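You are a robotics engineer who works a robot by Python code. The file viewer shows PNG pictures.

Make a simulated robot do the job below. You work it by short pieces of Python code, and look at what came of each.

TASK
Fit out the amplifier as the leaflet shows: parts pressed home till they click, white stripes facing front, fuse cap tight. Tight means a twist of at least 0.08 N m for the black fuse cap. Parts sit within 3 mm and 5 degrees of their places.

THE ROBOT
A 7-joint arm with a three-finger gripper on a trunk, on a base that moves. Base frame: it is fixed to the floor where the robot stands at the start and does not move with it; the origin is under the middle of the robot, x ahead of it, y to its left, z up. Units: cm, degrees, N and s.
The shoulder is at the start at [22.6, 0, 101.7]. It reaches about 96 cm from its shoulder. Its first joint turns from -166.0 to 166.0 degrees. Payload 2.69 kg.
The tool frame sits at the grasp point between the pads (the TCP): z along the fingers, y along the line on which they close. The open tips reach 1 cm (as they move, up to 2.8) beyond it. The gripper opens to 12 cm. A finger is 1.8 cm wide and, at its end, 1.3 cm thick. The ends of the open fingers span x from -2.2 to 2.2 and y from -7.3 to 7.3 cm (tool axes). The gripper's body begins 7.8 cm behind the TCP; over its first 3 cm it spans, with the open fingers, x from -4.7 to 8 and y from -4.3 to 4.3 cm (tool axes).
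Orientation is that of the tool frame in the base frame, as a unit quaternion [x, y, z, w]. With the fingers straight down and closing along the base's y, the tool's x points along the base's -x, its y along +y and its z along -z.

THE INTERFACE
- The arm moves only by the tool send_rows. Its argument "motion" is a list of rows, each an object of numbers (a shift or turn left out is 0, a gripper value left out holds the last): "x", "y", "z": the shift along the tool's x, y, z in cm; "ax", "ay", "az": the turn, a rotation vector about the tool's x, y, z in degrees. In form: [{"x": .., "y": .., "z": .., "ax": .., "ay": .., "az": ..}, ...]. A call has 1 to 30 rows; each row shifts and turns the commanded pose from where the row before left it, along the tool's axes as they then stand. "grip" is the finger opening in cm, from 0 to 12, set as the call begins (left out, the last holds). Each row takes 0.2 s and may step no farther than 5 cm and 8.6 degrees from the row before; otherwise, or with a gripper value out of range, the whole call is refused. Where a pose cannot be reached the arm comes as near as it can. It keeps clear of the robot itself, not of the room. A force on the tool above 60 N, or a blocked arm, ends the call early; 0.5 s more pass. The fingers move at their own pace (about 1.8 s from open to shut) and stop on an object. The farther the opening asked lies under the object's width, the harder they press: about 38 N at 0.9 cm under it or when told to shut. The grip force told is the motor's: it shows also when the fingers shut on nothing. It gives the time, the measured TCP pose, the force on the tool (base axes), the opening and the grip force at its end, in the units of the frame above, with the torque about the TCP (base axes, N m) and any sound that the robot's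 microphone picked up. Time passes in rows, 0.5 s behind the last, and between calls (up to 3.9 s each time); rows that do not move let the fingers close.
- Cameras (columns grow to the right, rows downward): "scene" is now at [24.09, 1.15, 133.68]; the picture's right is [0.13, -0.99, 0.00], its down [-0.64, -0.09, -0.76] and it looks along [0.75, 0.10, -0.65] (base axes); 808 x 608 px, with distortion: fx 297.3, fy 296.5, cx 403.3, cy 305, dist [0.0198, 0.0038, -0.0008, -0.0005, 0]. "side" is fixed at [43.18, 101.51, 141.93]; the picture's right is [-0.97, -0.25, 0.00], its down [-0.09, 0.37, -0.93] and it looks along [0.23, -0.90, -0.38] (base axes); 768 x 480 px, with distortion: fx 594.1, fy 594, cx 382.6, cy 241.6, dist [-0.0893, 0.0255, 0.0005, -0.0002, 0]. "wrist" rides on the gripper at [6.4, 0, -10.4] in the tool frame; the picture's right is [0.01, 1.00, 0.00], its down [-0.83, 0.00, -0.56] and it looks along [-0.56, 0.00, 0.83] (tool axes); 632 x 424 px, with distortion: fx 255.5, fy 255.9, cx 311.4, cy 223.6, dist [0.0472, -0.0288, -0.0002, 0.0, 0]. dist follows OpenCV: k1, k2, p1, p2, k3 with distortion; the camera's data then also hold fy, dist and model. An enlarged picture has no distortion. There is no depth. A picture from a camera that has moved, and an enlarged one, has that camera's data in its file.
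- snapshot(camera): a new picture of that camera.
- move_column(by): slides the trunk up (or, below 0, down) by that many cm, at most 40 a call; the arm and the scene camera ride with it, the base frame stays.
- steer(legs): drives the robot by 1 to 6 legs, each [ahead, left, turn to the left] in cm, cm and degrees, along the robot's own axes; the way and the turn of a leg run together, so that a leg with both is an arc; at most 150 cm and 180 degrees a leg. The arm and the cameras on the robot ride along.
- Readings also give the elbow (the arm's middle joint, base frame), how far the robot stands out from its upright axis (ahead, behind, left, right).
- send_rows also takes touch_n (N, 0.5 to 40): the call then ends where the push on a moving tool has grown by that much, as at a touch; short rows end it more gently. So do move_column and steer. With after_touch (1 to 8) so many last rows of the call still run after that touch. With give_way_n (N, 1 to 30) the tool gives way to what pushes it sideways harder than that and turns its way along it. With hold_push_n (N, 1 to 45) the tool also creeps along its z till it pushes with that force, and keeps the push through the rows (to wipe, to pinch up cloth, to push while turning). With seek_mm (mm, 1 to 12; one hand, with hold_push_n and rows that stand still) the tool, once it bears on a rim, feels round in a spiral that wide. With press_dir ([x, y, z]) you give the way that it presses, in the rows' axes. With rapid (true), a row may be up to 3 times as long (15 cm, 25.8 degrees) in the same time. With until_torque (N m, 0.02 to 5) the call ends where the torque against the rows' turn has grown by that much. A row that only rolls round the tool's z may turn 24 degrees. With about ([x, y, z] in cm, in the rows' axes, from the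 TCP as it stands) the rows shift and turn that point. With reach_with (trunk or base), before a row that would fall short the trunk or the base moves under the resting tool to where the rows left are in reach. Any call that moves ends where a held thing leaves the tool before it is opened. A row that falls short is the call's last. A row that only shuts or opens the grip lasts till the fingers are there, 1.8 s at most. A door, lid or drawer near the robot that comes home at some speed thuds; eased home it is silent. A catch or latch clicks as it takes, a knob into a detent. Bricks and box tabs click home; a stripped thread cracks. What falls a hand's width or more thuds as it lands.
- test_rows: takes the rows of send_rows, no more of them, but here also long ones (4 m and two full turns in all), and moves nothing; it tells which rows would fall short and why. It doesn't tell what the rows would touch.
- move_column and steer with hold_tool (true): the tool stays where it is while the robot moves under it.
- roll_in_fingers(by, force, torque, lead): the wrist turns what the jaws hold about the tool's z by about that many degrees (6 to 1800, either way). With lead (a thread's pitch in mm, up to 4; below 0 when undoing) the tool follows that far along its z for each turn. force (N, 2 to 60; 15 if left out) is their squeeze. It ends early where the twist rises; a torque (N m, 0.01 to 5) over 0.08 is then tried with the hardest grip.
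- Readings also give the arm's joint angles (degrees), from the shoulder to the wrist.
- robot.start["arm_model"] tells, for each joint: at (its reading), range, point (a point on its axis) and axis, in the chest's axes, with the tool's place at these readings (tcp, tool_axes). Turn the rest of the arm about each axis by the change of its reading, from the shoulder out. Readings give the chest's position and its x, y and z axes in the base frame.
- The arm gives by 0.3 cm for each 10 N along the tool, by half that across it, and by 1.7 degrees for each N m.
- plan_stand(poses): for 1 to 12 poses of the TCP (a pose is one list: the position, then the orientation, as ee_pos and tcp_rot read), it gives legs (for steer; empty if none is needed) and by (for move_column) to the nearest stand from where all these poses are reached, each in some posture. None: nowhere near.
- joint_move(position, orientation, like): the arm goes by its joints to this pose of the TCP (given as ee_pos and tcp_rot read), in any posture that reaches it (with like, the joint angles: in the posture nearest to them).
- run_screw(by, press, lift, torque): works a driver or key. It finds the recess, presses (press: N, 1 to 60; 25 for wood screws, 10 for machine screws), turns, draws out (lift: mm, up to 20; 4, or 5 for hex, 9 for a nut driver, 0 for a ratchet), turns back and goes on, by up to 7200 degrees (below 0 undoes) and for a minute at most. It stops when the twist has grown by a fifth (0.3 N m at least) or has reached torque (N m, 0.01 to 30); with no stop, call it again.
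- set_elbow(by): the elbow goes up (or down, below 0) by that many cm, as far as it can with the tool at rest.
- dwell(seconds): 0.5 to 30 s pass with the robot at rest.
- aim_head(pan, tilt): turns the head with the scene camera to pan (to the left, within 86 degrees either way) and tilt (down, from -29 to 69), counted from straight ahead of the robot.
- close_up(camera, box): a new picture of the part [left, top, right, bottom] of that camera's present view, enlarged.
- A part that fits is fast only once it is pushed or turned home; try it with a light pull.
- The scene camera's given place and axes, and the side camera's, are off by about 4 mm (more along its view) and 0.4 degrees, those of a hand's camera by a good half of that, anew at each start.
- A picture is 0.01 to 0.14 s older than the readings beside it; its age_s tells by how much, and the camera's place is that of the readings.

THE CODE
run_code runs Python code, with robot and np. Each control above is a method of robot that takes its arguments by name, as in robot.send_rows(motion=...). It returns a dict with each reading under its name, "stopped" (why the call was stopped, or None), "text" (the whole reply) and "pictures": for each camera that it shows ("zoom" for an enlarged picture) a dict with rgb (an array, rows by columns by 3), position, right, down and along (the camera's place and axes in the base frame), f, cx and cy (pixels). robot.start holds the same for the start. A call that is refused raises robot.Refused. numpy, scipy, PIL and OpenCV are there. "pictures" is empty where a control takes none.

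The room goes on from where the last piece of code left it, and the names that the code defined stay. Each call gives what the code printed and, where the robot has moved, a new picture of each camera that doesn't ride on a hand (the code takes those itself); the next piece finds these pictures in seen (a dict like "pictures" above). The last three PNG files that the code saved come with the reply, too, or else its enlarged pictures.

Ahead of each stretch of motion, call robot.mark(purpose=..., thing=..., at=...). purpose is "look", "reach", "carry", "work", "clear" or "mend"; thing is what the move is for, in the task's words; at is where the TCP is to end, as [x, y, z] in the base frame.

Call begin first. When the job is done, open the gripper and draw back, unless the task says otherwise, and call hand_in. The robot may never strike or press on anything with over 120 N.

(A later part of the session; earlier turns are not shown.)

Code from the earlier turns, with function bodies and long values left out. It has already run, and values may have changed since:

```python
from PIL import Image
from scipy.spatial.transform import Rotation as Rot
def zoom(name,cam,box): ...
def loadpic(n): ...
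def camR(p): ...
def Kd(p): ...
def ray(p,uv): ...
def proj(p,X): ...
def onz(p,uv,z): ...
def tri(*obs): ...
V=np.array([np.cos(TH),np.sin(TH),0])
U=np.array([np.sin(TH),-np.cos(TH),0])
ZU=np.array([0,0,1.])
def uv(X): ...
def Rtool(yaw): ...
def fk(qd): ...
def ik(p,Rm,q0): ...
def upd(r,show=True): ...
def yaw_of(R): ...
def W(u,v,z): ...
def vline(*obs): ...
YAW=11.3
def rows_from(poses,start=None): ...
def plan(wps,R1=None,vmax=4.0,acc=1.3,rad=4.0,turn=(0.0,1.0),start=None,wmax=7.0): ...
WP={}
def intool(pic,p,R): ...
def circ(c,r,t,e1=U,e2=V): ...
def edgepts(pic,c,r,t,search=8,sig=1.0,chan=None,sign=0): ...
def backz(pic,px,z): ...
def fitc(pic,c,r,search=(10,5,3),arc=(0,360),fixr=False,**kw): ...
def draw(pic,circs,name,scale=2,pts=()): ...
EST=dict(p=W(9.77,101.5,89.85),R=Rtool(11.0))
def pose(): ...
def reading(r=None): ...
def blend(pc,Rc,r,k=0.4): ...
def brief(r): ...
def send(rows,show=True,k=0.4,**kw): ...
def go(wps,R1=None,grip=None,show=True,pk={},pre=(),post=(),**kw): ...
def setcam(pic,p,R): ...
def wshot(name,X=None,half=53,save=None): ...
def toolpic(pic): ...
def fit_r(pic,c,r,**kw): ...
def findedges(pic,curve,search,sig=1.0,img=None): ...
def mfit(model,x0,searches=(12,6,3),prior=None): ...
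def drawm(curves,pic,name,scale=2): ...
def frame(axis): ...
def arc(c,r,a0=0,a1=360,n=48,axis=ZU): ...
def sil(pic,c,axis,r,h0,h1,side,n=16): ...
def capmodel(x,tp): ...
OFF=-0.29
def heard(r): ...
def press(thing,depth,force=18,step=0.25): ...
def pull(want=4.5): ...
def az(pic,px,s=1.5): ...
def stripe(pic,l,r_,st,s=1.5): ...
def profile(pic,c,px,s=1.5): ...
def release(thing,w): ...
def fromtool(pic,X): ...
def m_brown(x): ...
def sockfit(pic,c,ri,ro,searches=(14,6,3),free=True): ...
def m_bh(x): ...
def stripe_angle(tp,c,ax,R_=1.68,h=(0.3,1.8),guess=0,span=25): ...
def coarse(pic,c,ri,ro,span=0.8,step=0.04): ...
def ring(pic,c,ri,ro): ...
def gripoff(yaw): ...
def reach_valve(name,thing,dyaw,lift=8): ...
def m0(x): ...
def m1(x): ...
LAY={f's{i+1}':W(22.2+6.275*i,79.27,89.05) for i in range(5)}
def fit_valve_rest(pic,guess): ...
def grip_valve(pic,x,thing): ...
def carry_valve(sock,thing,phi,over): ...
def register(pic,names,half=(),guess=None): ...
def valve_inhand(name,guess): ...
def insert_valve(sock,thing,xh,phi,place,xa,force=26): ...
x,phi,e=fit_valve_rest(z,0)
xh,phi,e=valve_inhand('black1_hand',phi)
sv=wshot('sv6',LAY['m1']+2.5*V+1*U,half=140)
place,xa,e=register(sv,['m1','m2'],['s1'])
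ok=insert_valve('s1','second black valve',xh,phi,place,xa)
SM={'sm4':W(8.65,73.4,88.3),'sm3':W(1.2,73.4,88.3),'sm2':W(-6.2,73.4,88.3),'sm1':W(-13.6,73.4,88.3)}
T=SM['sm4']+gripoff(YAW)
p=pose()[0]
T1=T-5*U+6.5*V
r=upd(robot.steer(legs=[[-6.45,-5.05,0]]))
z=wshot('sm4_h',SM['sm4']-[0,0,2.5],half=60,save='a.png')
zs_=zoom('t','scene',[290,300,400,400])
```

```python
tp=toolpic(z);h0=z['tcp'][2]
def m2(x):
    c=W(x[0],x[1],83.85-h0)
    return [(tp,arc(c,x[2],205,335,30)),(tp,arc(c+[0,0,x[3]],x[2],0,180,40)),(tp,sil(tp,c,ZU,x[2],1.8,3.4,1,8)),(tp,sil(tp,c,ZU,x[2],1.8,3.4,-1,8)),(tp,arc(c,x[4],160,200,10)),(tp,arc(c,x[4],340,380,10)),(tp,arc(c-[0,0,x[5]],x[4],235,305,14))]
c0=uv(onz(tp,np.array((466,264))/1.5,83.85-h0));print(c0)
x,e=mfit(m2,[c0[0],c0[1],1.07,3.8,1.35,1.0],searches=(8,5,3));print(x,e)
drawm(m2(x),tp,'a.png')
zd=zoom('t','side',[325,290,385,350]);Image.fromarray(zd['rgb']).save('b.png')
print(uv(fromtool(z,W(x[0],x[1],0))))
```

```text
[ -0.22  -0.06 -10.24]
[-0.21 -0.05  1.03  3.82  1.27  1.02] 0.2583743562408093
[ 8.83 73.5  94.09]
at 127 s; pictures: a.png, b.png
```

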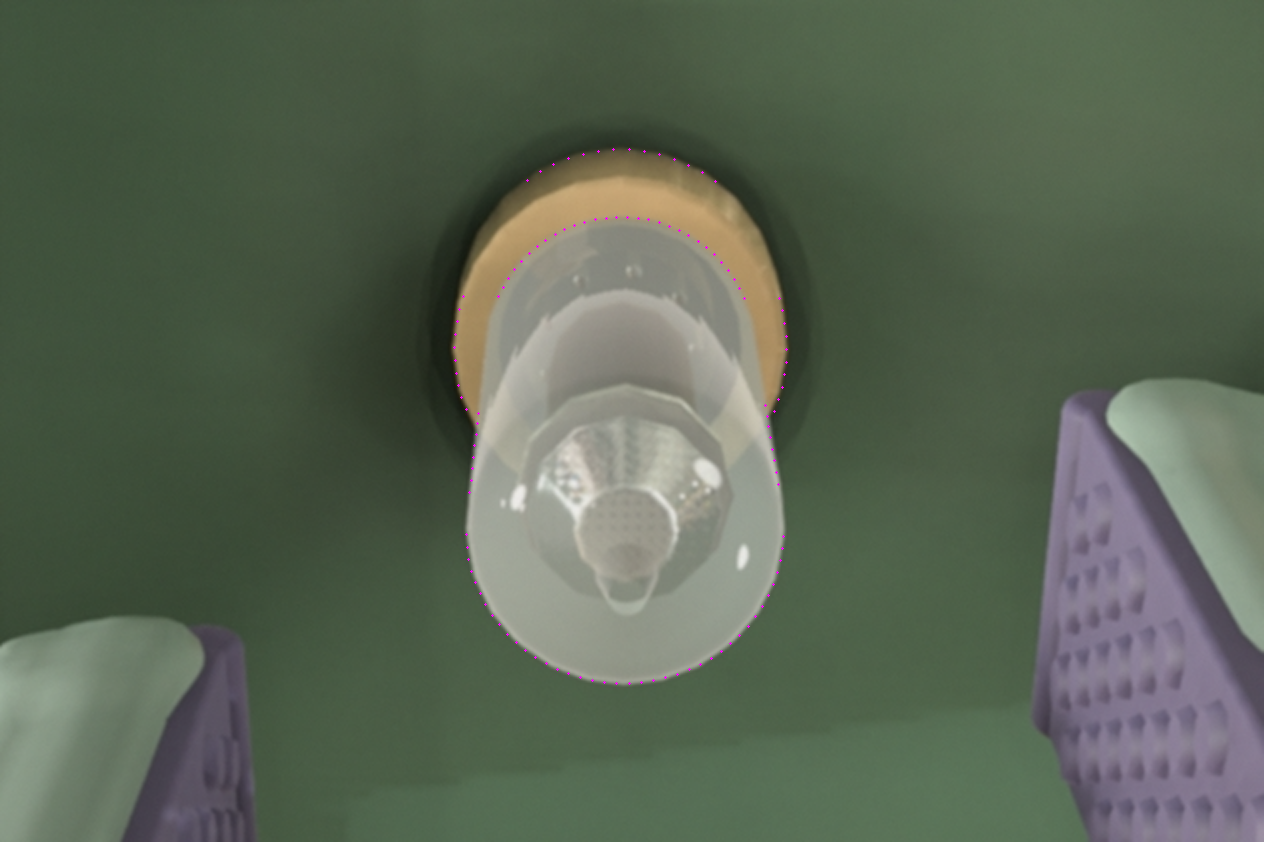

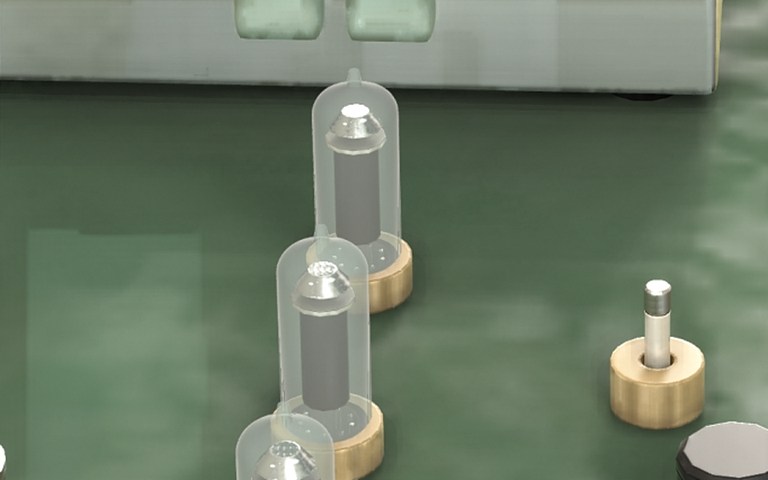

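```python
def fit_small_rest(pic,c_guess):
    tp=toolpic(pic);h0=pic['tcp'][2]
    def m(x):
        c=W(x[0],x[1],x[2]-h0)
        return [(tp,arc(c,1.03,205,335,30)),(tp,arc(c+[0,0,3.82],1.03,0,180,40)),(tp,sil(tp,c,ZU,1.03,1.8,3.4,1,8)),(tp,sil(tp,c,ZU,1.03,1.8,3.4,-1,8))]
    best=None
    for du in (-0.25,0,0.25):
      for dv in (-0.25,0,0.25):
        x,e=mfit(m,[OFF+du,dv,83.85],searches=(14,6,3),prior=lambda x:[(x[2]-83.85)*10])
        if best is None or e<best[1]: best=(x,e)
    x,e=best;drawm(m(x),tp,'a.png');print('small',x,e);return x,e
def grip_at(pic,x,z,w,thing,open_to=None):
    T=fromtool(pic,W(x[0]-OFF,x[1],0));T[2]=z
    robot.mark(purpose='reach',thing=thing,at=list(T))
    go([T],Rtool(yaw_of(pic['R'])),grip=open_to,pk=dict(vmax=2.5,acc=1.0))
    return send([{}],grip=w)
def carry_small(sock,thing):
    p=pose()[0];T=LAY[sock]+gripoff(YAW);T[2]=97.5
    robot.mark(purpose='carry',thing=thing,at=list(T))
    return go([np.r_[p[:2],97.8],T],Rtool(YAW),pk=dict(rad=5.5))
def small_inhand(name):
    zh=wshot(name,pose()[0]+[0,0,-2.5],half=80);tp=toolpic(zh)
    def m(x):
        ax=W(x[3],x[4],1);ax/=np.linalg.norm(ax);c=W(*x[:3])
        return [(tp,arc(c,1.03,200,340,36,ax)),(tp,arc(c+ax*3.82,1.03,25,155,30,ax)),(tp,sil(tp,c,ax,1.03,0.1,1.0,1,8)),(tp,sil(tp,c,ax,1.03,0.1,1.0,-1,8))]
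    x,e=mfit(m,[OFF,0.0,-3.9,0,0],searches=(9,4,3),prior=lambda x:[(x[2]+3.9)*20,x[4]*40])
    print('in hand',x[:3],np.degrees(x[3:]),e);drawm(m(x),tp,'a.png');return x,e
grip_at(z,x,87.75,1.35,'small valve',open_to=3.4)
carry_small('m4','small valve')
xh,e=small_inhand('sm4_hand')
zs=wshot('m4',LAY['m4'],half=53)
c,ri,ro,e,cv=ring(zs,LAY['m4'],0.67,1.135);print(uv(c),ri,ro,e);drawm(cv,zs,'b.png')
sv=wshot('sv7',LAY['m4']-3*V-2*U,half=170,save='c.png')
```

```text
t=128.4 uvz=[ 8.99 73.46 87.71] yaw=11.3 lean_uv=[-0.24 -0.09] Fuvz=[-0.37  0.18 -0.9 ] T=[0.01, 0.0, 0.0] w=3.4 gf=0.1 elb=[ 44.  63. 112.] j7=-100.9 stop=None
   off cmd [-0.13 -0.03 -0.04] [ 0.22  0.14 -0.  ]
t=129.4 uvz=[ 8.98 73.46 87.69] yaw=11.3 lean_uv=[-0.24 -0.09] Fuvz=[-0.02 -0.1  -0.4 ] T=[0.04, 0.01, 0.0] w=2.04 gf=23.3 elb=[ 44.  63. 112.] j7=-100.9 stop=None
   >> ['mean force: [0.16, -0.08, 0.06]']
   off cmd [-0.09 -0.02 -0.04] [ 0.13  0.08 -0.  ]
t=132.8 uvz=[44.41 73.13 97.62] yaw=11.3 lean_uv=[ 0.23 -0.02] Fuvz=[-0.18  0.65 -0.5 ] T=[0.01, -0.01, -0.02] w=2.04 gf=23.4 elb=[ 53.  39. 111.] j7=-160.8 stop=None
   off cmd [-0.04 -0.06  0.12] [-0.23 -0.02 -0.05]
in hand [-0.27  0.01 -4.18] [-0.36  2.62] 0.40825472578369104
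[44.3  73.07 89.05] 0.6915681278286929 1.1072699281657912 0.24049567769058602
at 133 s; pictures: scene, side, a.png, b.png, c.png
```

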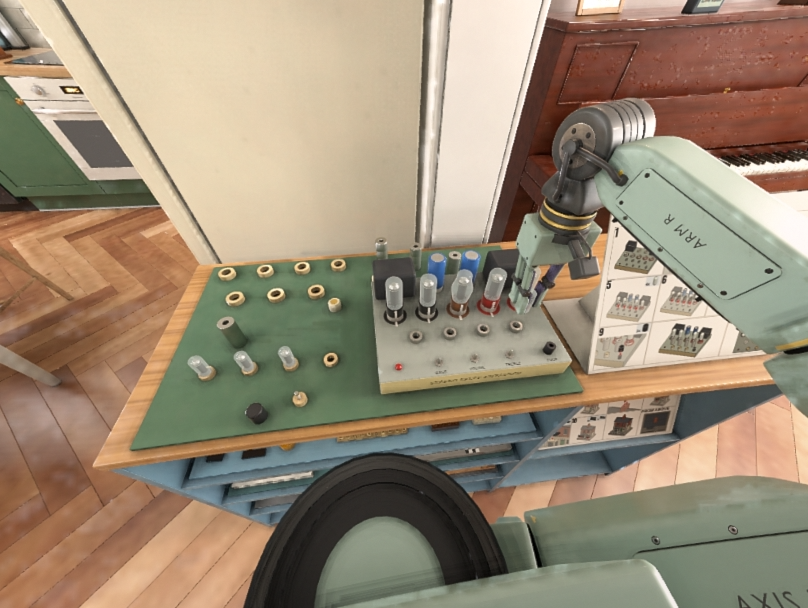

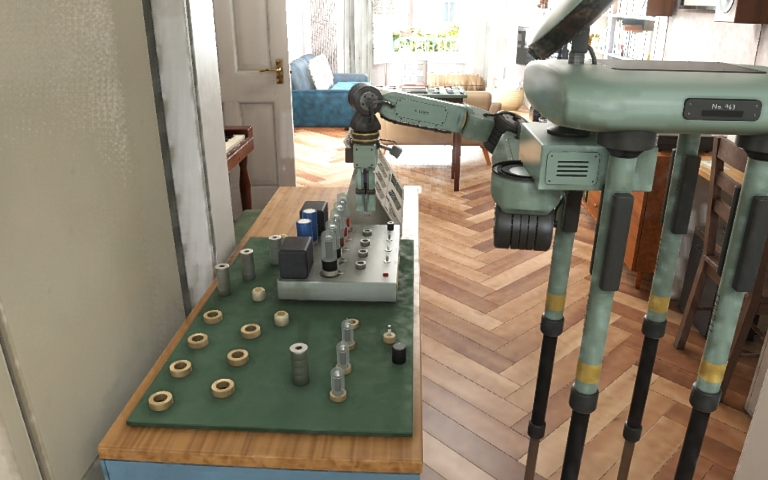

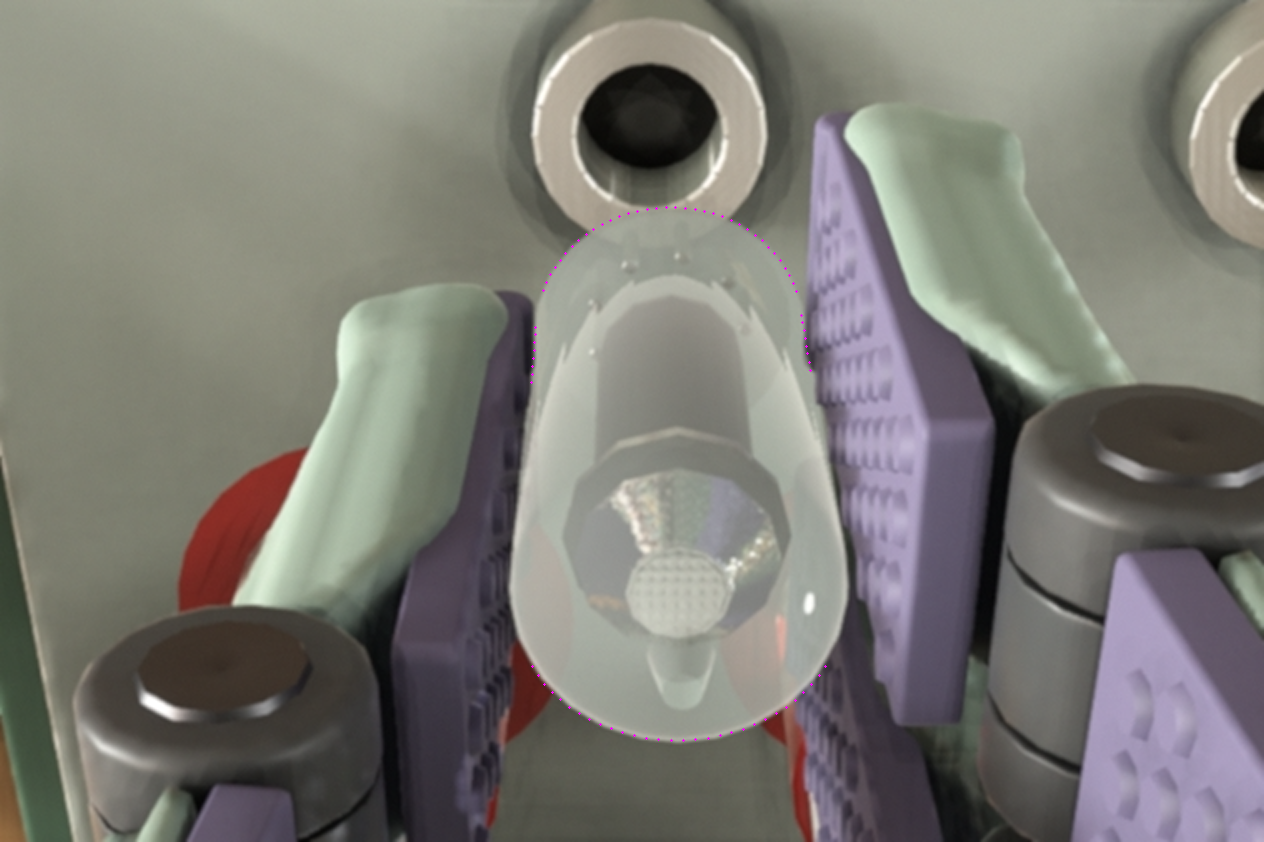

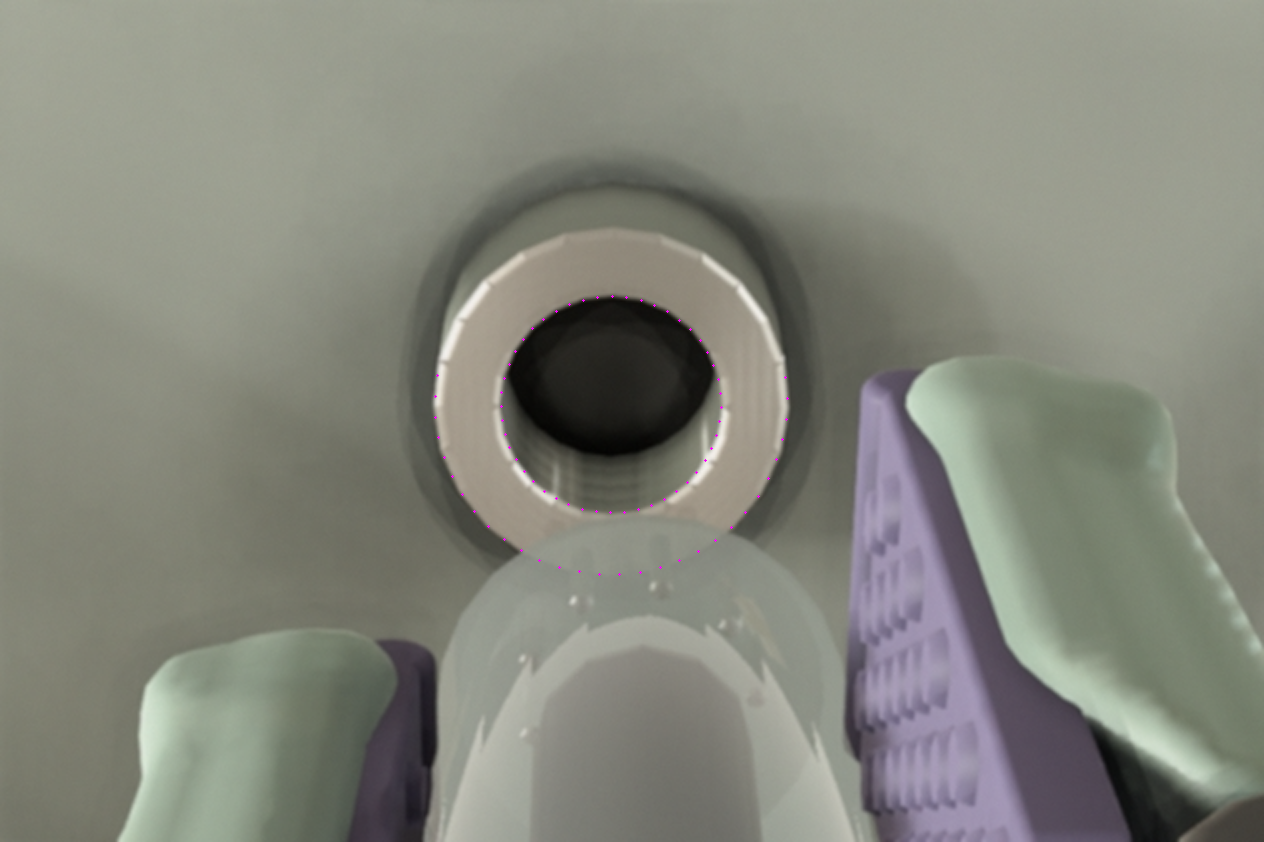

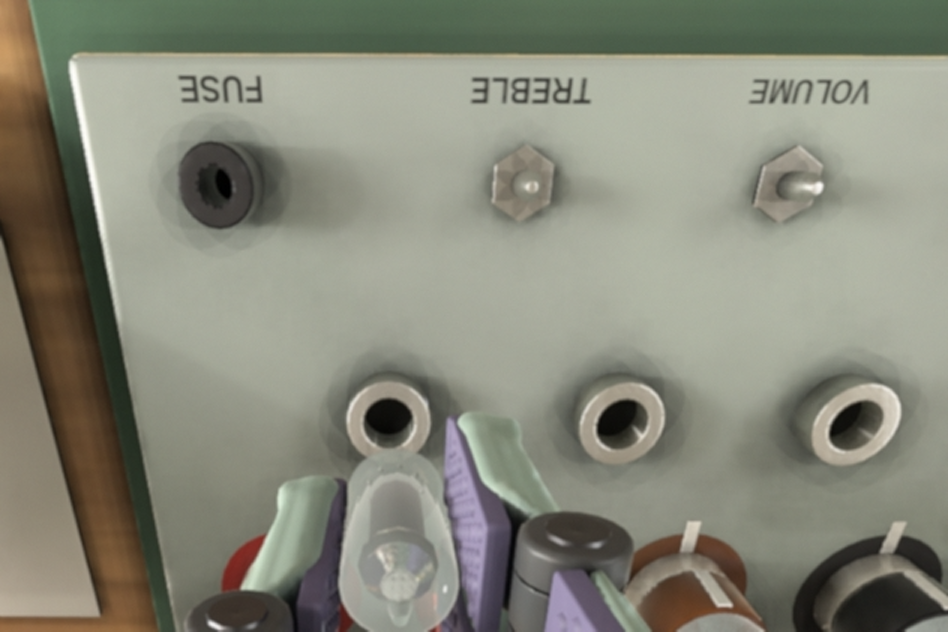

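```python
t0=toolpic(WP['sm4_h']);t1=toolpic(WP['sm4_hand']);drop=WP['sm4_h']['tcp'][2]-87.75
def m3(x):
    c0=W(x[0],x[1],x[2]-drop);c1=W(x[3],x[4],x[2]);R_,H=x[5],x[6]
    return [(t0,arc(c0,R_,205,335,30)),(t0,arc(c0+[0,0,H],R_,0,180,40)),(t0,sil(t0,c0,ZU,R_,1.8,3.4,1,8)),(t0,sil(t0,c0,ZU,R_,1.8,3.4,-1,8)),
     (t1,arc(c1,R_,200,340,36)),(t1,arc(c1+[0,0,H],R_,25,155,30)),(t1,sil(t1,c1,ZU,R_,0.1,1.0,1,8)),(t1,sil(t1,c1,ZU,R_,0.1,1.0,-1,8))]
x,e=mfit(m3,[-0.21,-0.05,-3.9,-0.28,-0.06,1.03,3.82],searches=(6,3,3));print(np.round(x,3).tolist(),e)
drawm(m3(x),t1,'a.png')
place,xa,e=register(sv,['m3','m2'],['m4']);print(uv(place('m4')))
zd=zoom('t','side',[340,180,400,230]);Image.fromarray(zd['rgb']).save('c.png')
```

```text
[-0.21, -0.084, -3.824, -0.272, -0.115, 1.014, 3.866] 0.30729886250061167
amp [ 0.15 -0.13 -0.06  0.08] 0.23067364313469169
[44.32 73.07 88.99]
at 133 s; pictures: a.png, b.png, c.png
```

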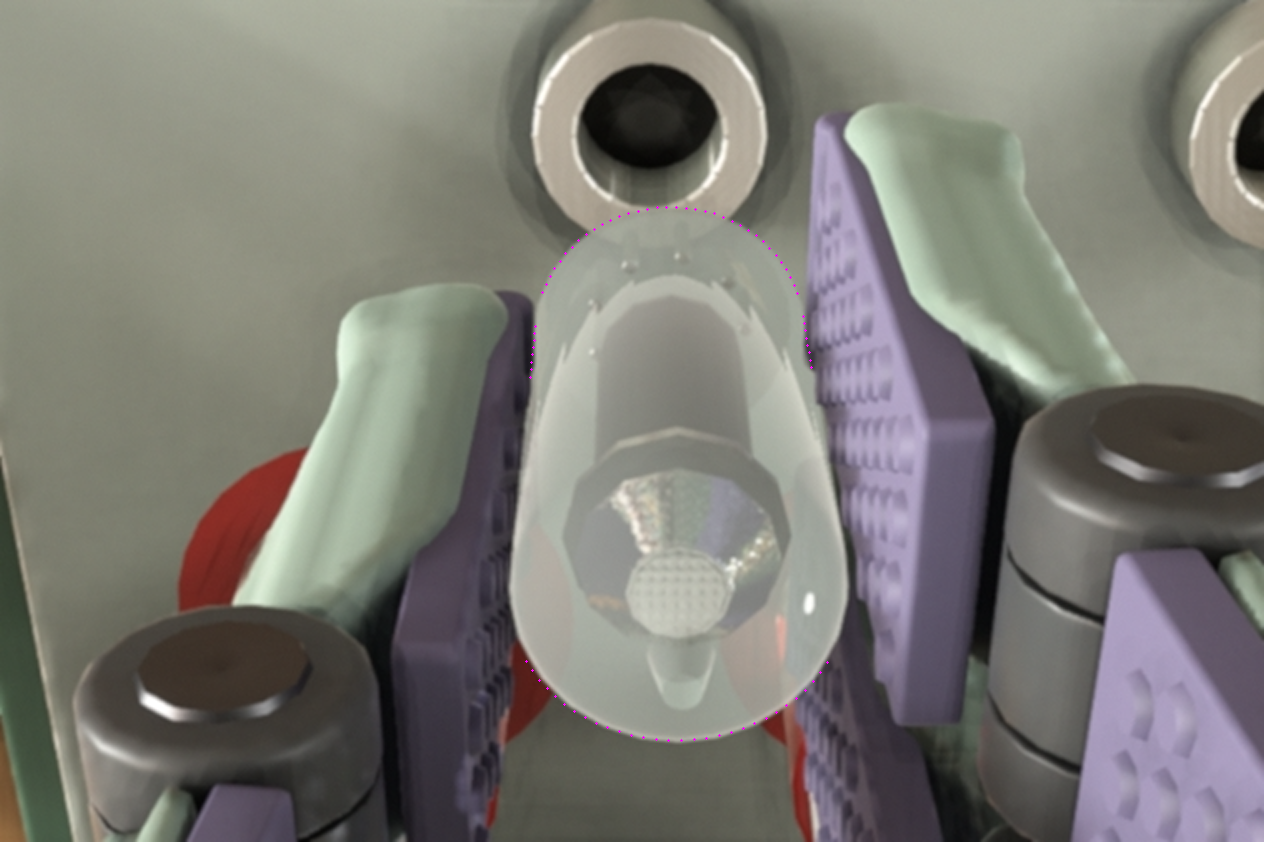

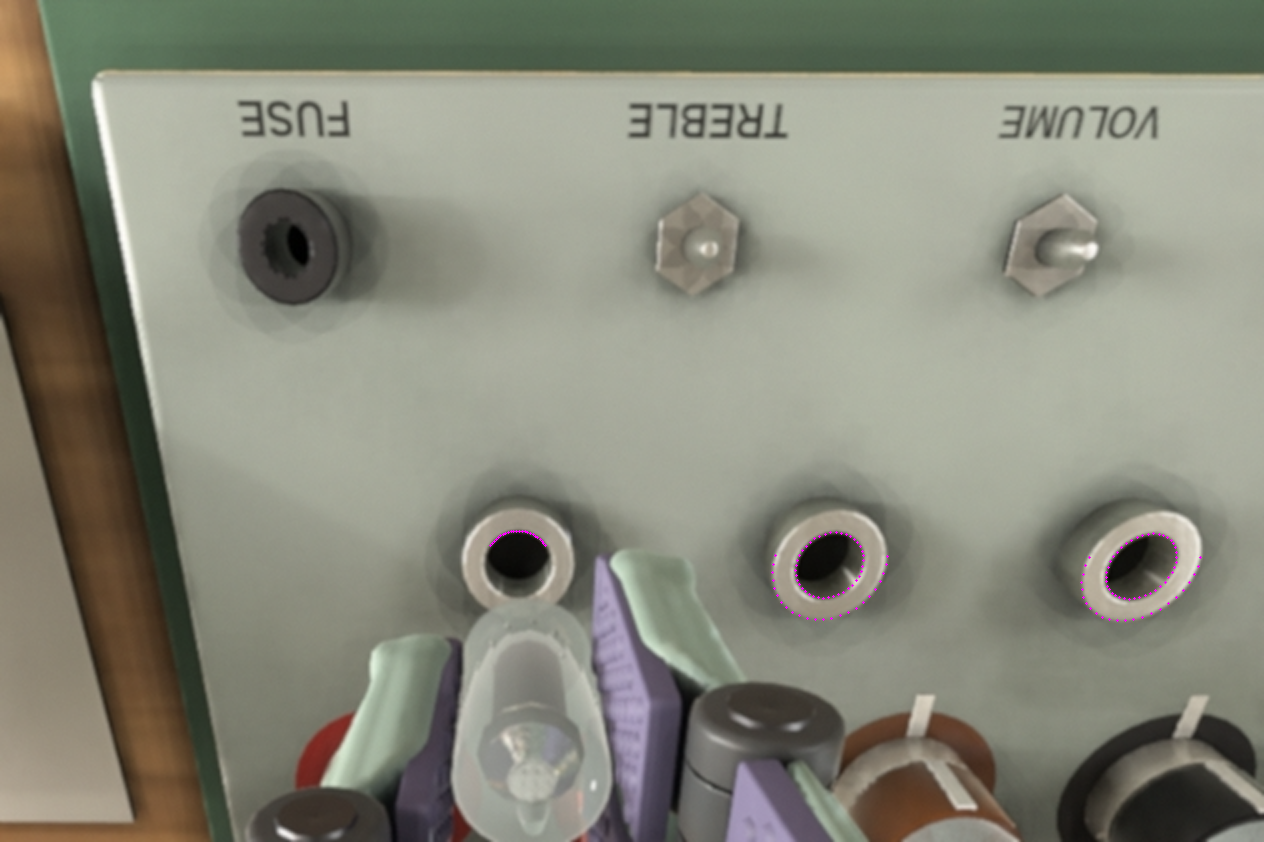

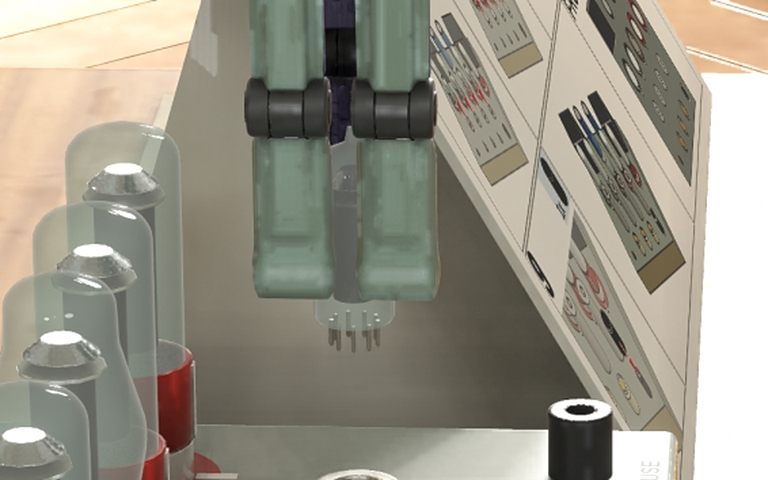

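```python
def insert_at(seat,xh,thing,lead,force,yaw=YAW,want=5,step=0.25):
    T=np.array(seat)-Rot.from_euler('z',yaw-YAW,degrees=True).apply(W(*xh[:3]))+[0,0,lead];print('seat at',T[2]-lead)
    robot.mark(purpose='carry',thing=thing,at=list(T))
    go([T],Rtool(yaw),pk=dict(vmax=2.0,acc=0.9))
    r=press(thing,lead,force=force,step=step)
    return bool(heard(r)) and pull(want)
ok=insert_at(W(44.31,73.08,89.0),[-0.272,-0.11,-3.83],'small valve',1.25,18,want=4)
zd=zoom('t','side',[340,200,400,250]);Image.fromarray(zd['rgb']).save('c.png')
z=wshot('t',pose()[0]+[0,0,-3],half=80,save='a.png')
```

```text
seat at 92.83
t=134.1 uvz=[44.56 73.32 94.11] yaw=11.3 lean_uv=[ 0.23 -0.02] Fuvz=[0.55 0.2  0.2 ] T=[0.02, 0.02, 0.0] w=2.04 gf=23.2 elb=[ 53.  39. 109.] j7=-160.5 stop=None
   off cmd [-0.02  0.13  0.03] [-0.23 -0.02 -0.05]
t=136.5 uvz=[44.64 73.19 92.9 ] yaw=11.1 lean_uv=[ 0.22 -0.14] Fuvz=[-0.73 -2.61  3.1 ] T=[-0.02, 0.1, -0.02] w=2.04 gf=23.5 elb=[ 53.  39. 109.] j7=-160.3 stop=stopped in row 9: the force on the tool changed by as much as was asked; the commanded pose now lies on the row's line, as far along as the tool got
   >> ['heard: snap', "stopped in row 9: the force on the tool changed by as much as was asked; the commanded pose now lies on the row's line, as far along as the tool got"]
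   off cmd [ 0.06 -0.05  1.31] [-0.15  0.1  -0.14]
t=137.3 uvz=[44.64 73.21 92.9 ] yaw=11.2 lean_uv=[ 0.19 -0.36] Fuvz=[-0.16 -3.84 -5.8 ] T=[-0.05, 0.08, -0.01] w=2.04 gf=22.5 elb=[ 53.  39. 109.] j7=-160.3 stop=None
   >> ['mean force: [-3.21, -1.18, -6.12]']
   off cmd [ 0.01  0.02 -0.31] [-0.02  0.23  0.11]
pull -6.12 rose 0.0 holds True
at 137 s; pictures: scene, side, c.png, a.png
```

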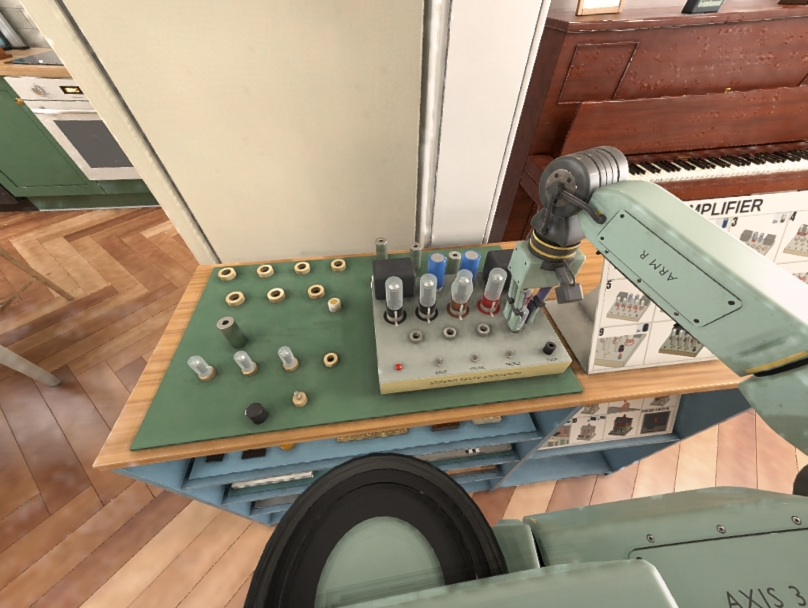

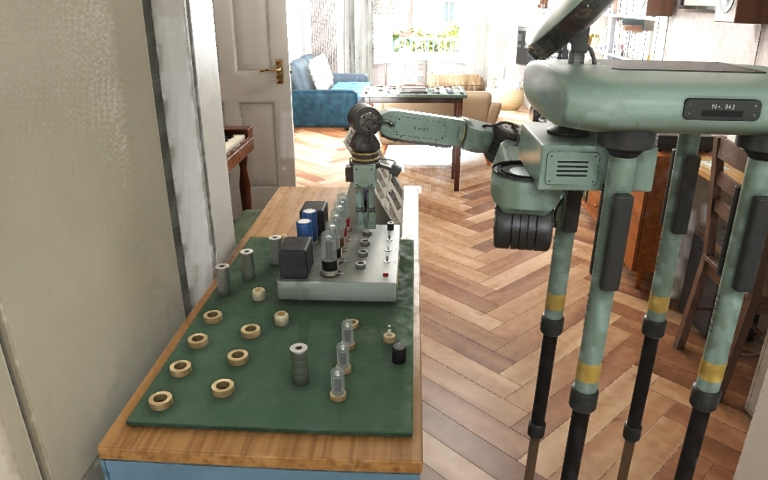

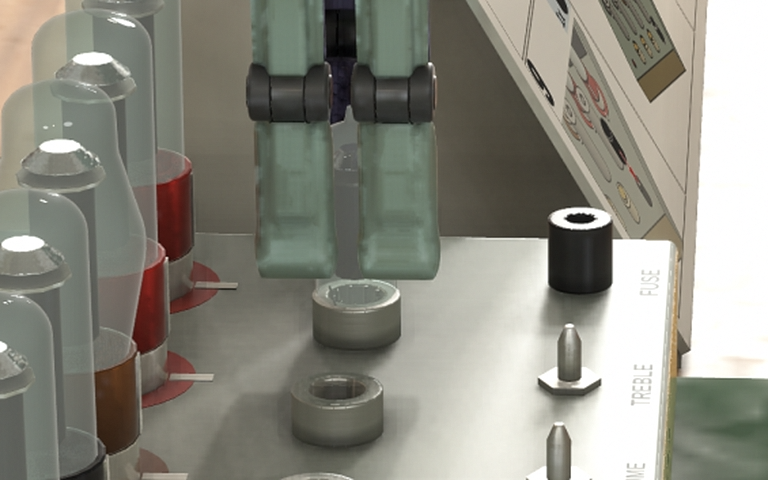

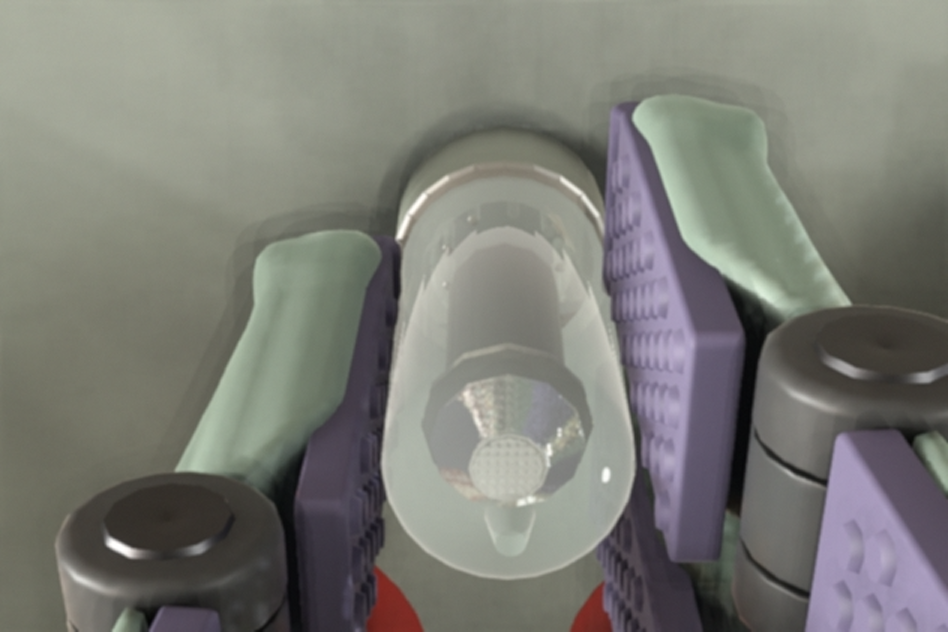

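```python
def fit_small_rest(pic):
    tp=toolpic(pic);h0=pic['tcp'][2]
    def m(x):
        c=W(x[0],x[1],x[2]-h0)
        return [(tp,arc(c,1.014,205,335,30)),(tp,arc(c+[0,0,3.866],1.014,0,180,40)),(tp,sil(tp,c,ZU,1.014,1.8,3.4,1,8)),(tp,sil(tp,c,ZU,1.014,1.8,3.4,-1,8))]
    best=None
    for du in (-0.3,0,0.3):
      for dv in (-0.3,0,0.3):
        x,e=mfit(m,[OFF+du,dv,83.9],searches=(14,6,3),prior=lambda x:[(x[2]-83.9)*10])
        if best is None or e<best[1]: best=(x,e)
    x,e=best;drawm(m(x),tp,'c.png');print('small',x,e);return x,e
def small_inhand(name):
    zh=wshot(name,pose()[0]+[0,0,-2.5],half=80);tp=toolpic(zh)
    def m(x):
        ax=W(x[3],0,1);ax/=np.linalg.norm(ax);c=W(*x[:3])
        return [(tp,arc(c,1.014,200,340,36,ax)),(tp,arc(c+ax*3.866,1.014,25,155,30,ax)),(tp,sil(tp,c,ax,1.014,0.1,1.0,1,8)),(tp,sil(tp,c,ax,1.014,0.1,1.0,-1,8))]
    x,e=mfit(m,[OFF,-0.08,-3.85,0],searches=(9,4,3),prior=lambda x:[(x[2]+3.85)*20])
    print('in hand',x[:3],np.degrees(x[3:]),e);drawm(m(x),tp,'a.png');return x,e
def fetch_small(name,sock,thing,prev,others):
    release(prev,3.4)
    p=pose()[0];T=SM[name]+gripoff(YAW)+W(0.1,0.05,0);T[2]=93.5
    robot.mark(purpose='reach',thing=thing,at=list(T))
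    go([np.r_[p[:2],98.5],np.r_[T[:2],96.5],T],Rtool(YAW),pk=dict(rad=[1.8,2.8]))
    z=wshot(name+'_h',SM[name]-[0,0,2.5],half=60)
    x,e=fit_small_rest(z);assert e<0.45 and abs(x[0]-OFF)<0.7 and abs(x[1])<0.7
    grip_at(z,[x[0],x[1]+0.06],x[2]+3.85,1.35,thing)
    carry_small(sock,thing)
    xh,e=small_inhand(name+'_hand')
    zs=wshot(sock,LAY[sock],half=53)
    c,ri,ro,e2,cv=ring(zs,LAY[sock],0.68,1.12);print(uv(c),ri,ro,e2);drawm(cv,zs,'b.png')
    return xh,c,max(e,e2)
xh,c,e=fetch_small('sm3','m3','second small valve','small valve',['m2','m1'])
```

```text
t=138.5 uvz=[44.64 73.21 92.91] yaw=11.2 lean_uv=[ 0.19 -0.36] Fuvz=[-0.12 -1.1  -0.6 ] T=[-0.02, 0.01, 0.01] w=3.4 gf=0.0 elb=[ 53.  39. 109.] j7=-160.3 stop=None
   >> ['mean force: [-0.05, -0.44, 0.0]']
   off cmd [ 0.    0.01 -0.18] [-0.01  0.14  0.07]
t=142.1 uvz=[ 1.45 73.41 93.67] yaw=11.1 lean_uv=[0.01 0.11] Fuvz=[-0.2   0.04 -0.7 ] T=[-0.03, 0.01, 0.02] w=3.4 gf=0.0 elb=[ 37.  68. 114.] j7=-92.9 stop=None
   off cmd [-0.14 -0.04  0.17] [ 0.01 -0.11 -0.16]
small [-0.26  0.04 83.85] 0.30166261353641766
t=143.5 uvz=[ 1.34 73.68 87.9 ] yaw=11.3 lean_uv=[0.01 0.11] Fuvz=[-0.51  0.51  0.2 ] T=[-0.04, -0.02, 0.01] w=3.4 gf=0.0 elb=[ 37.  69. 112.] j7=-91.5 stop=None
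   off cmd [-0.22  0.14  0.2 ] [ 0.01 -0.11  0.02]
t=144.5 uvz=[ 1.52 73.57 87.92] yaw=11.1 lean_uv=[0.02 0.23] Fuvz=[-0.06  0.22  0.2 ] T=[0.04, -0.01, 0.01] w=2.05 gf=23.4 elb=[ 37.  69. 112.] j7=-91.6 stop=None
   >> ['mean force: [0.03, 0.0, 0.56]']
   off cmd [ 0.05 -0.02  0.14] [ 0.02 -0.18 -0.1 ]
t=147.9 uvz=[38.28 73.26 97.45] yaw=11.1 lean_uv=[0.01 0.11] Fuvz=[-0.33  0.37  1.2 ] T=[-0.04, -0.02, 0.01] w=2.05 gf=23.7 elb=[ 52.  41. 112.] j7=-151.2 stop=None
   off cmd [ 0.1   0.07 -0.05] [ 0.01 -0.11 -0.16]
in hand [-0.26 -0.23 -3.91] [-0.69] 0.2834102185128258
[37.79 72.97 89.05] 0.688448743879415 1.1061679203655985 0.23618823137235023
at 148 s; pictures: scene, side, c.png, a.png, b.png
```

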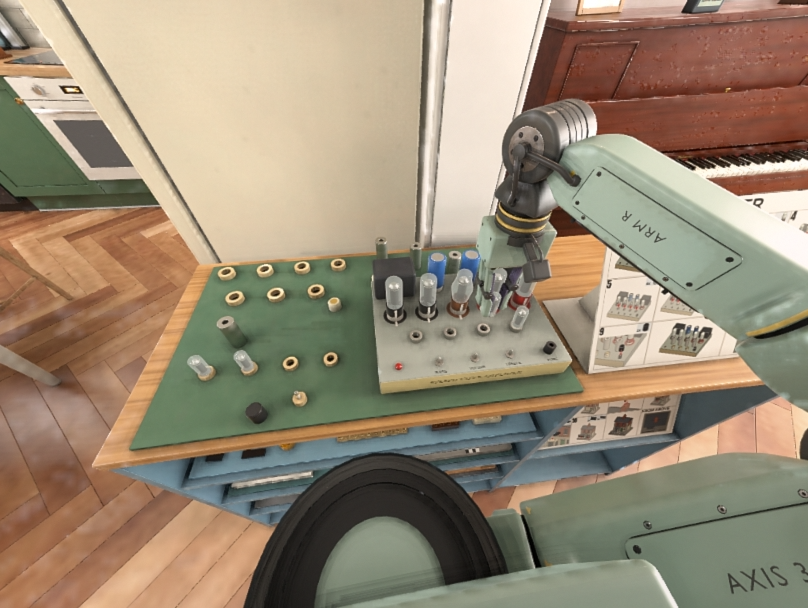

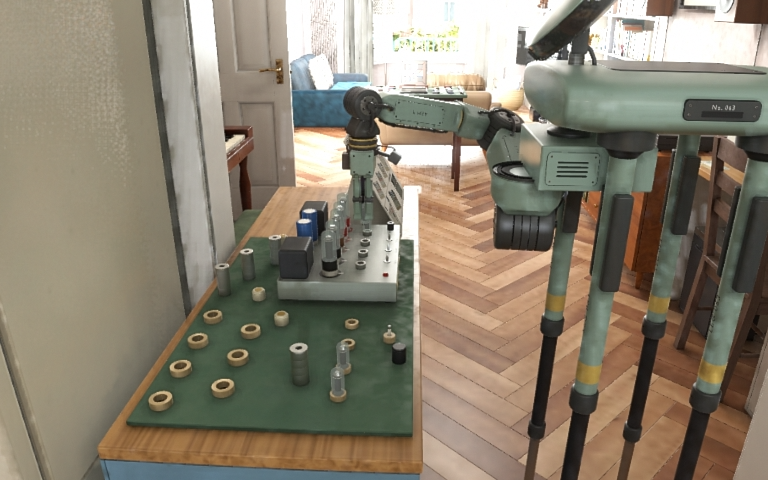

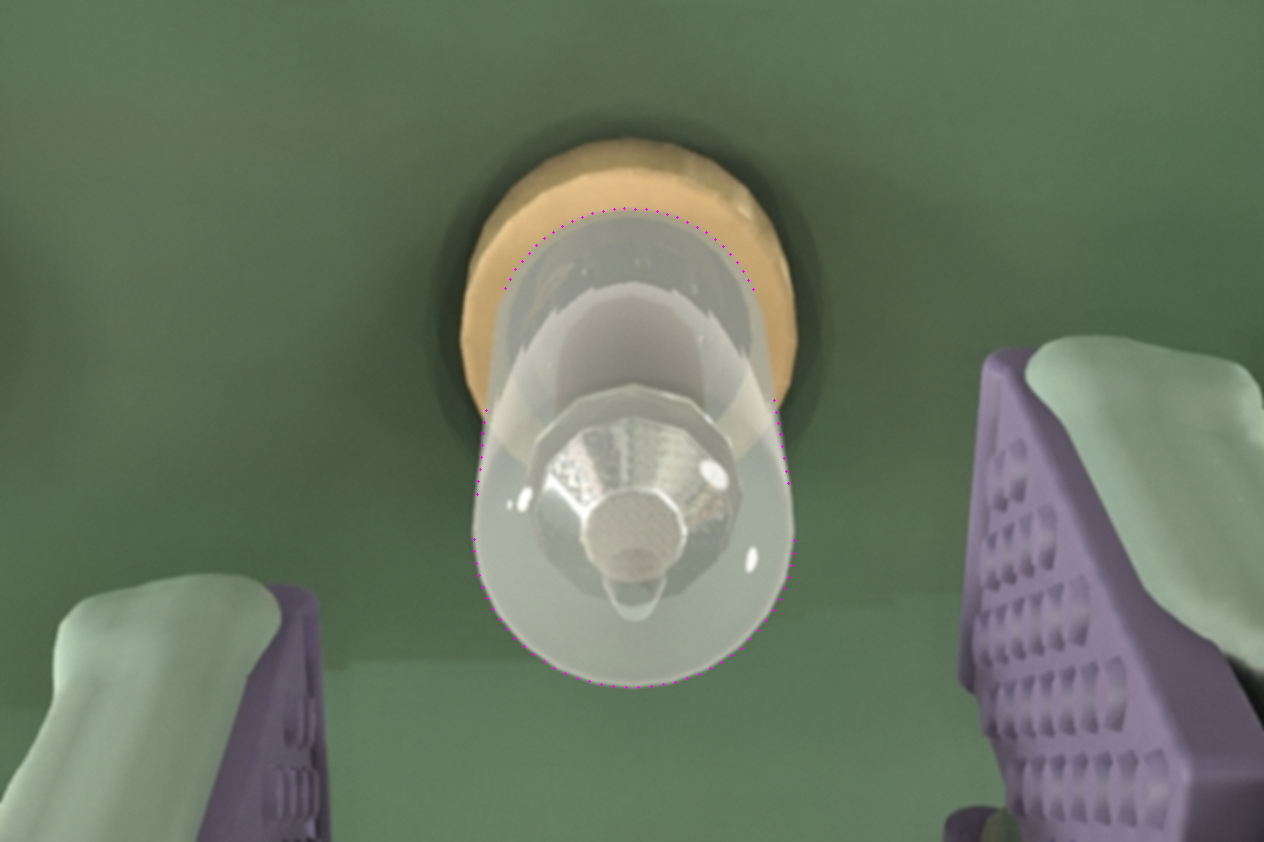

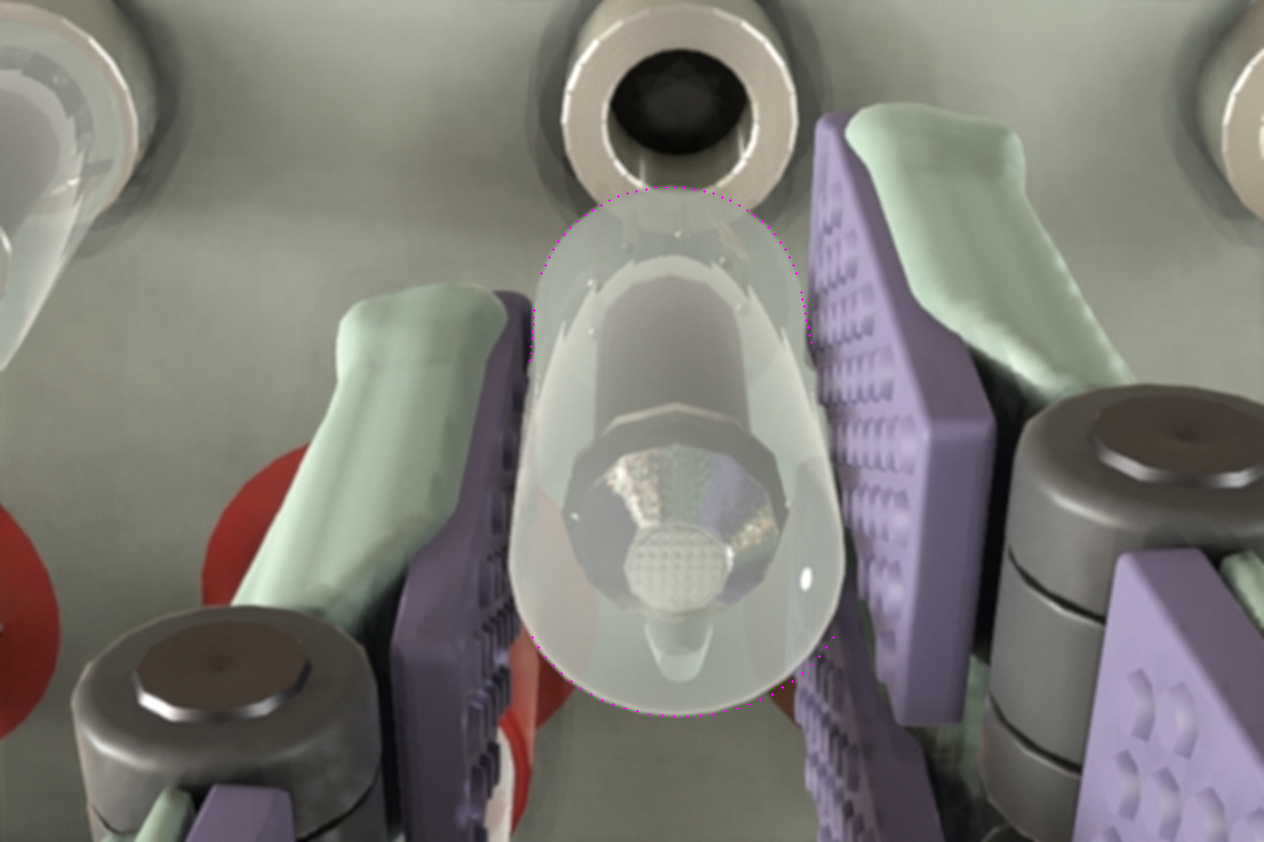

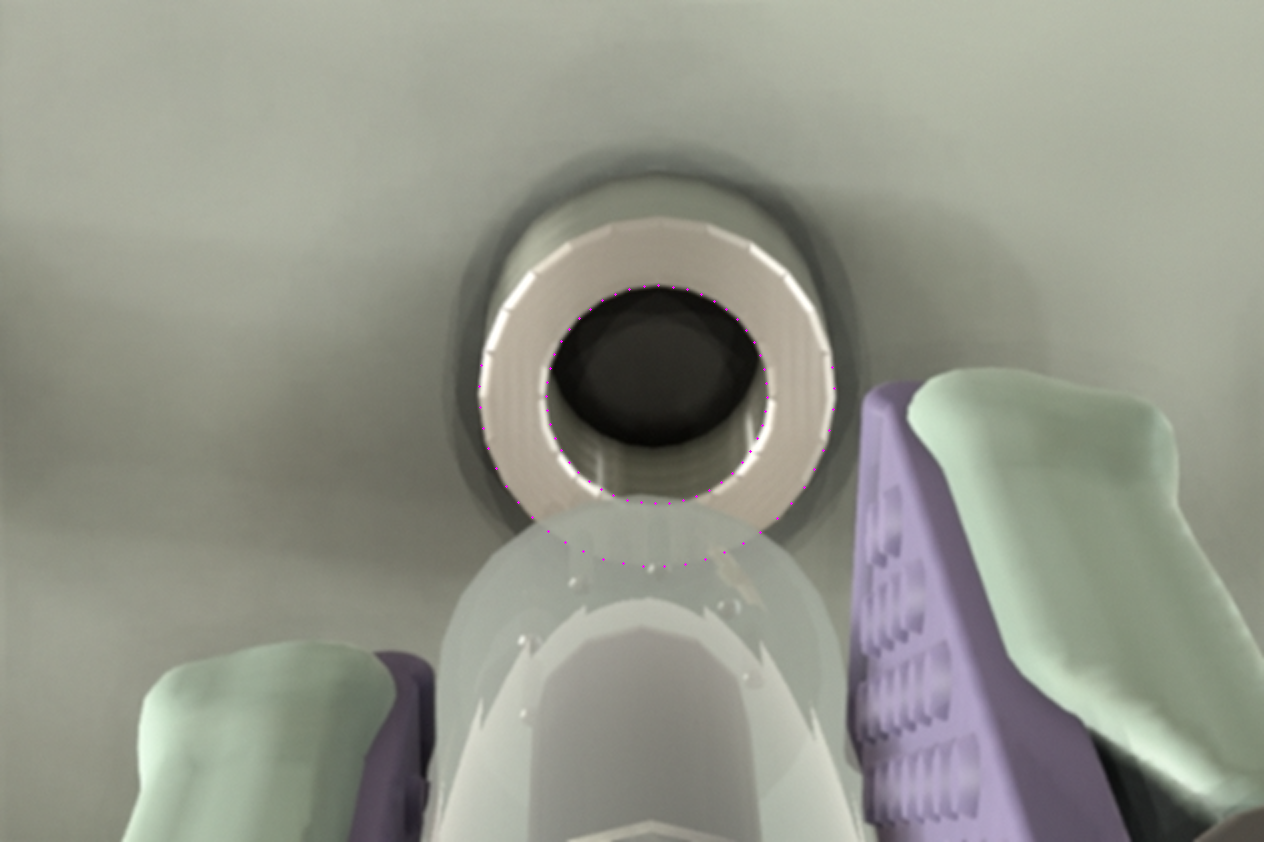

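```python
DV=-0.06*V
ok=insert_at(c+DV,xh,'second small valve',1.25,18,want=3.5);assert ok
_g=grip_at
def grip_at(pic,x,z,w,thing,open_to=None): return _g(pic,[x[0],x[1]-0.1],z,w,thing,open_to)
xh,c,e=fetch_small('sm2','m2','third small valve','second small valve',['m1'])
```

```text
seat at 92.95945098762081
t=149.1 uvz=[38.13 73.18 94.22] yaw=11.6 lean_uv=[0.02 0.23] Fuvz=[0.27 0.35 0.7 ] T=[-0.01, 0.01, 0.03] w=2.05 gf=23.8 elb=[ 53.  41. 110.] j7=-150.5 stop=None
   off cmd [0.08 0.03 0.01] [ 0.02 -0.23  0.29]
t=151.4 uvz=[38.03 73.16 93.13] yaw=11.5 lean_uv=[0.17 0.56] Fuvz=[ 0.26 -0.76  2.  ] T=[-0.02, -0.02, 0.02] w=2.05 gf=24.0 elb=[ 53.  41. 110.] j7=-150.3 stop=stopped in row 9: the force on the tool changed by as much as was asked; the commanded pose now lies on the row's line, as far along as the tool got
   >> ['heard: snap', "stopped in row 9: the force on the tool changed by as much as was asked; the commanded pose now lies on the row's line, as far along as the tool got"]
   off cmd [-0.05 -0.01  1.42] [-0.07 -0.49  0.06]
t=152.3 uvz=[38.06 73.17 93.13] yaw=11.6 lean_uv=[0.01 0.11] Fuvz=[ 3.2   2.22 -4.7 ] T=[-0.11, -0.16, 0.01] w=2.05 gf=23.5 elb=[ 53.  41. 110.] j7=-150.4 stop=None
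   >> ['mean force: [3.6, -2.76, -4.57]']
   off cmd [ 0.02  0.02 -0.24] [0.07 0.47 0.11]
pull -4.57 rose 0.0 holds True
t=153.5 uvz=[38.05 73.16 93.13] yaw=11.6 lean_uv=[0.02 0.23] Fuvz=[0.12 0.59 0.5 ] T=[0.01, 0.01, 0.03] w=3.43 gf=0.1 elb=[ 53.  41. 110.] j7=-150.4 stop=None
   >> ['mean force: [0.33, -0.43, 0.41]']
   off cmd [ 0.01  0.   -0.14] [0.05 0.17 0.07]
t=157.0 uvz=[-5.81 73.56 93.65] yaw=11.0 lean_uv=[-0.25 -0.2 ] Fuvz=[-0.35  0.27 -0.2 ] T=[0.01, 0.03, 0.03] w=3.43 gf=0.0 elb=[ 31.  72. 114.] j7=-87.0 stop=None
   off cmd [0.   0.11 0.15] [ 0.21  0.25 -0.28]
small [-0.51 -0.04 83.72] 0.25532263090456425
t=158.5 uvz=[-6.1  73.5  87.66] yaw=11.0 lean_uv=[-0.37 -0.19] Fuvz=[-0.65  0.33  0.9 ] T=[-0.03, 0.0, -0.03] w=3.43 gf=0.1 elb=[ 31.  73. 111.] j7=-85.1 stop=None
   off cmd [-0.07  0.09  0.09] [ 0.32  0.26 -0.17]
t=159.2 uvz=[-6.1  73.49 87.66] yaw=11.0 lean_uv=[-0.37 -0.19] Fuvz=[-0.39  0.08  0.1 ] T=[0.0, -0.01, -0.01] w=2.0 gf=22.1 elb=[ 31.  73. 111.] j7=-85.1 stop=None
   >> ['mean force: [-0.28, 0.1, 0.1]']
   off cmd [-0.04  0.04  0.06] [ 0.19  0.16 -0.1 ]
t=162.7 uvz=[32.18 73.14 97.64] yaw=11.8 lean_uv=[ 0.22 -0.14] Fuvz=[ 0.16 -0.24 -0.9 ] T=[-0.01, 0.0, -0.01] w=2.0 gf=21.3 elb=[ 52.  44. 113.] j7=-140.8 stop=None
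   off cmd [ 0.28 -0.05  0.14] [-0.24  0.09  0.52]
in hand [-0.28  0.01 -3.82] [-0.55] 0.3426610132895934
[31.38 72.97 89.05] 0.6854332354136101 1.0972986862933747 0.23106563429803706
at 163 s; pictures: scene, side, c.png, a.png, b.png
```

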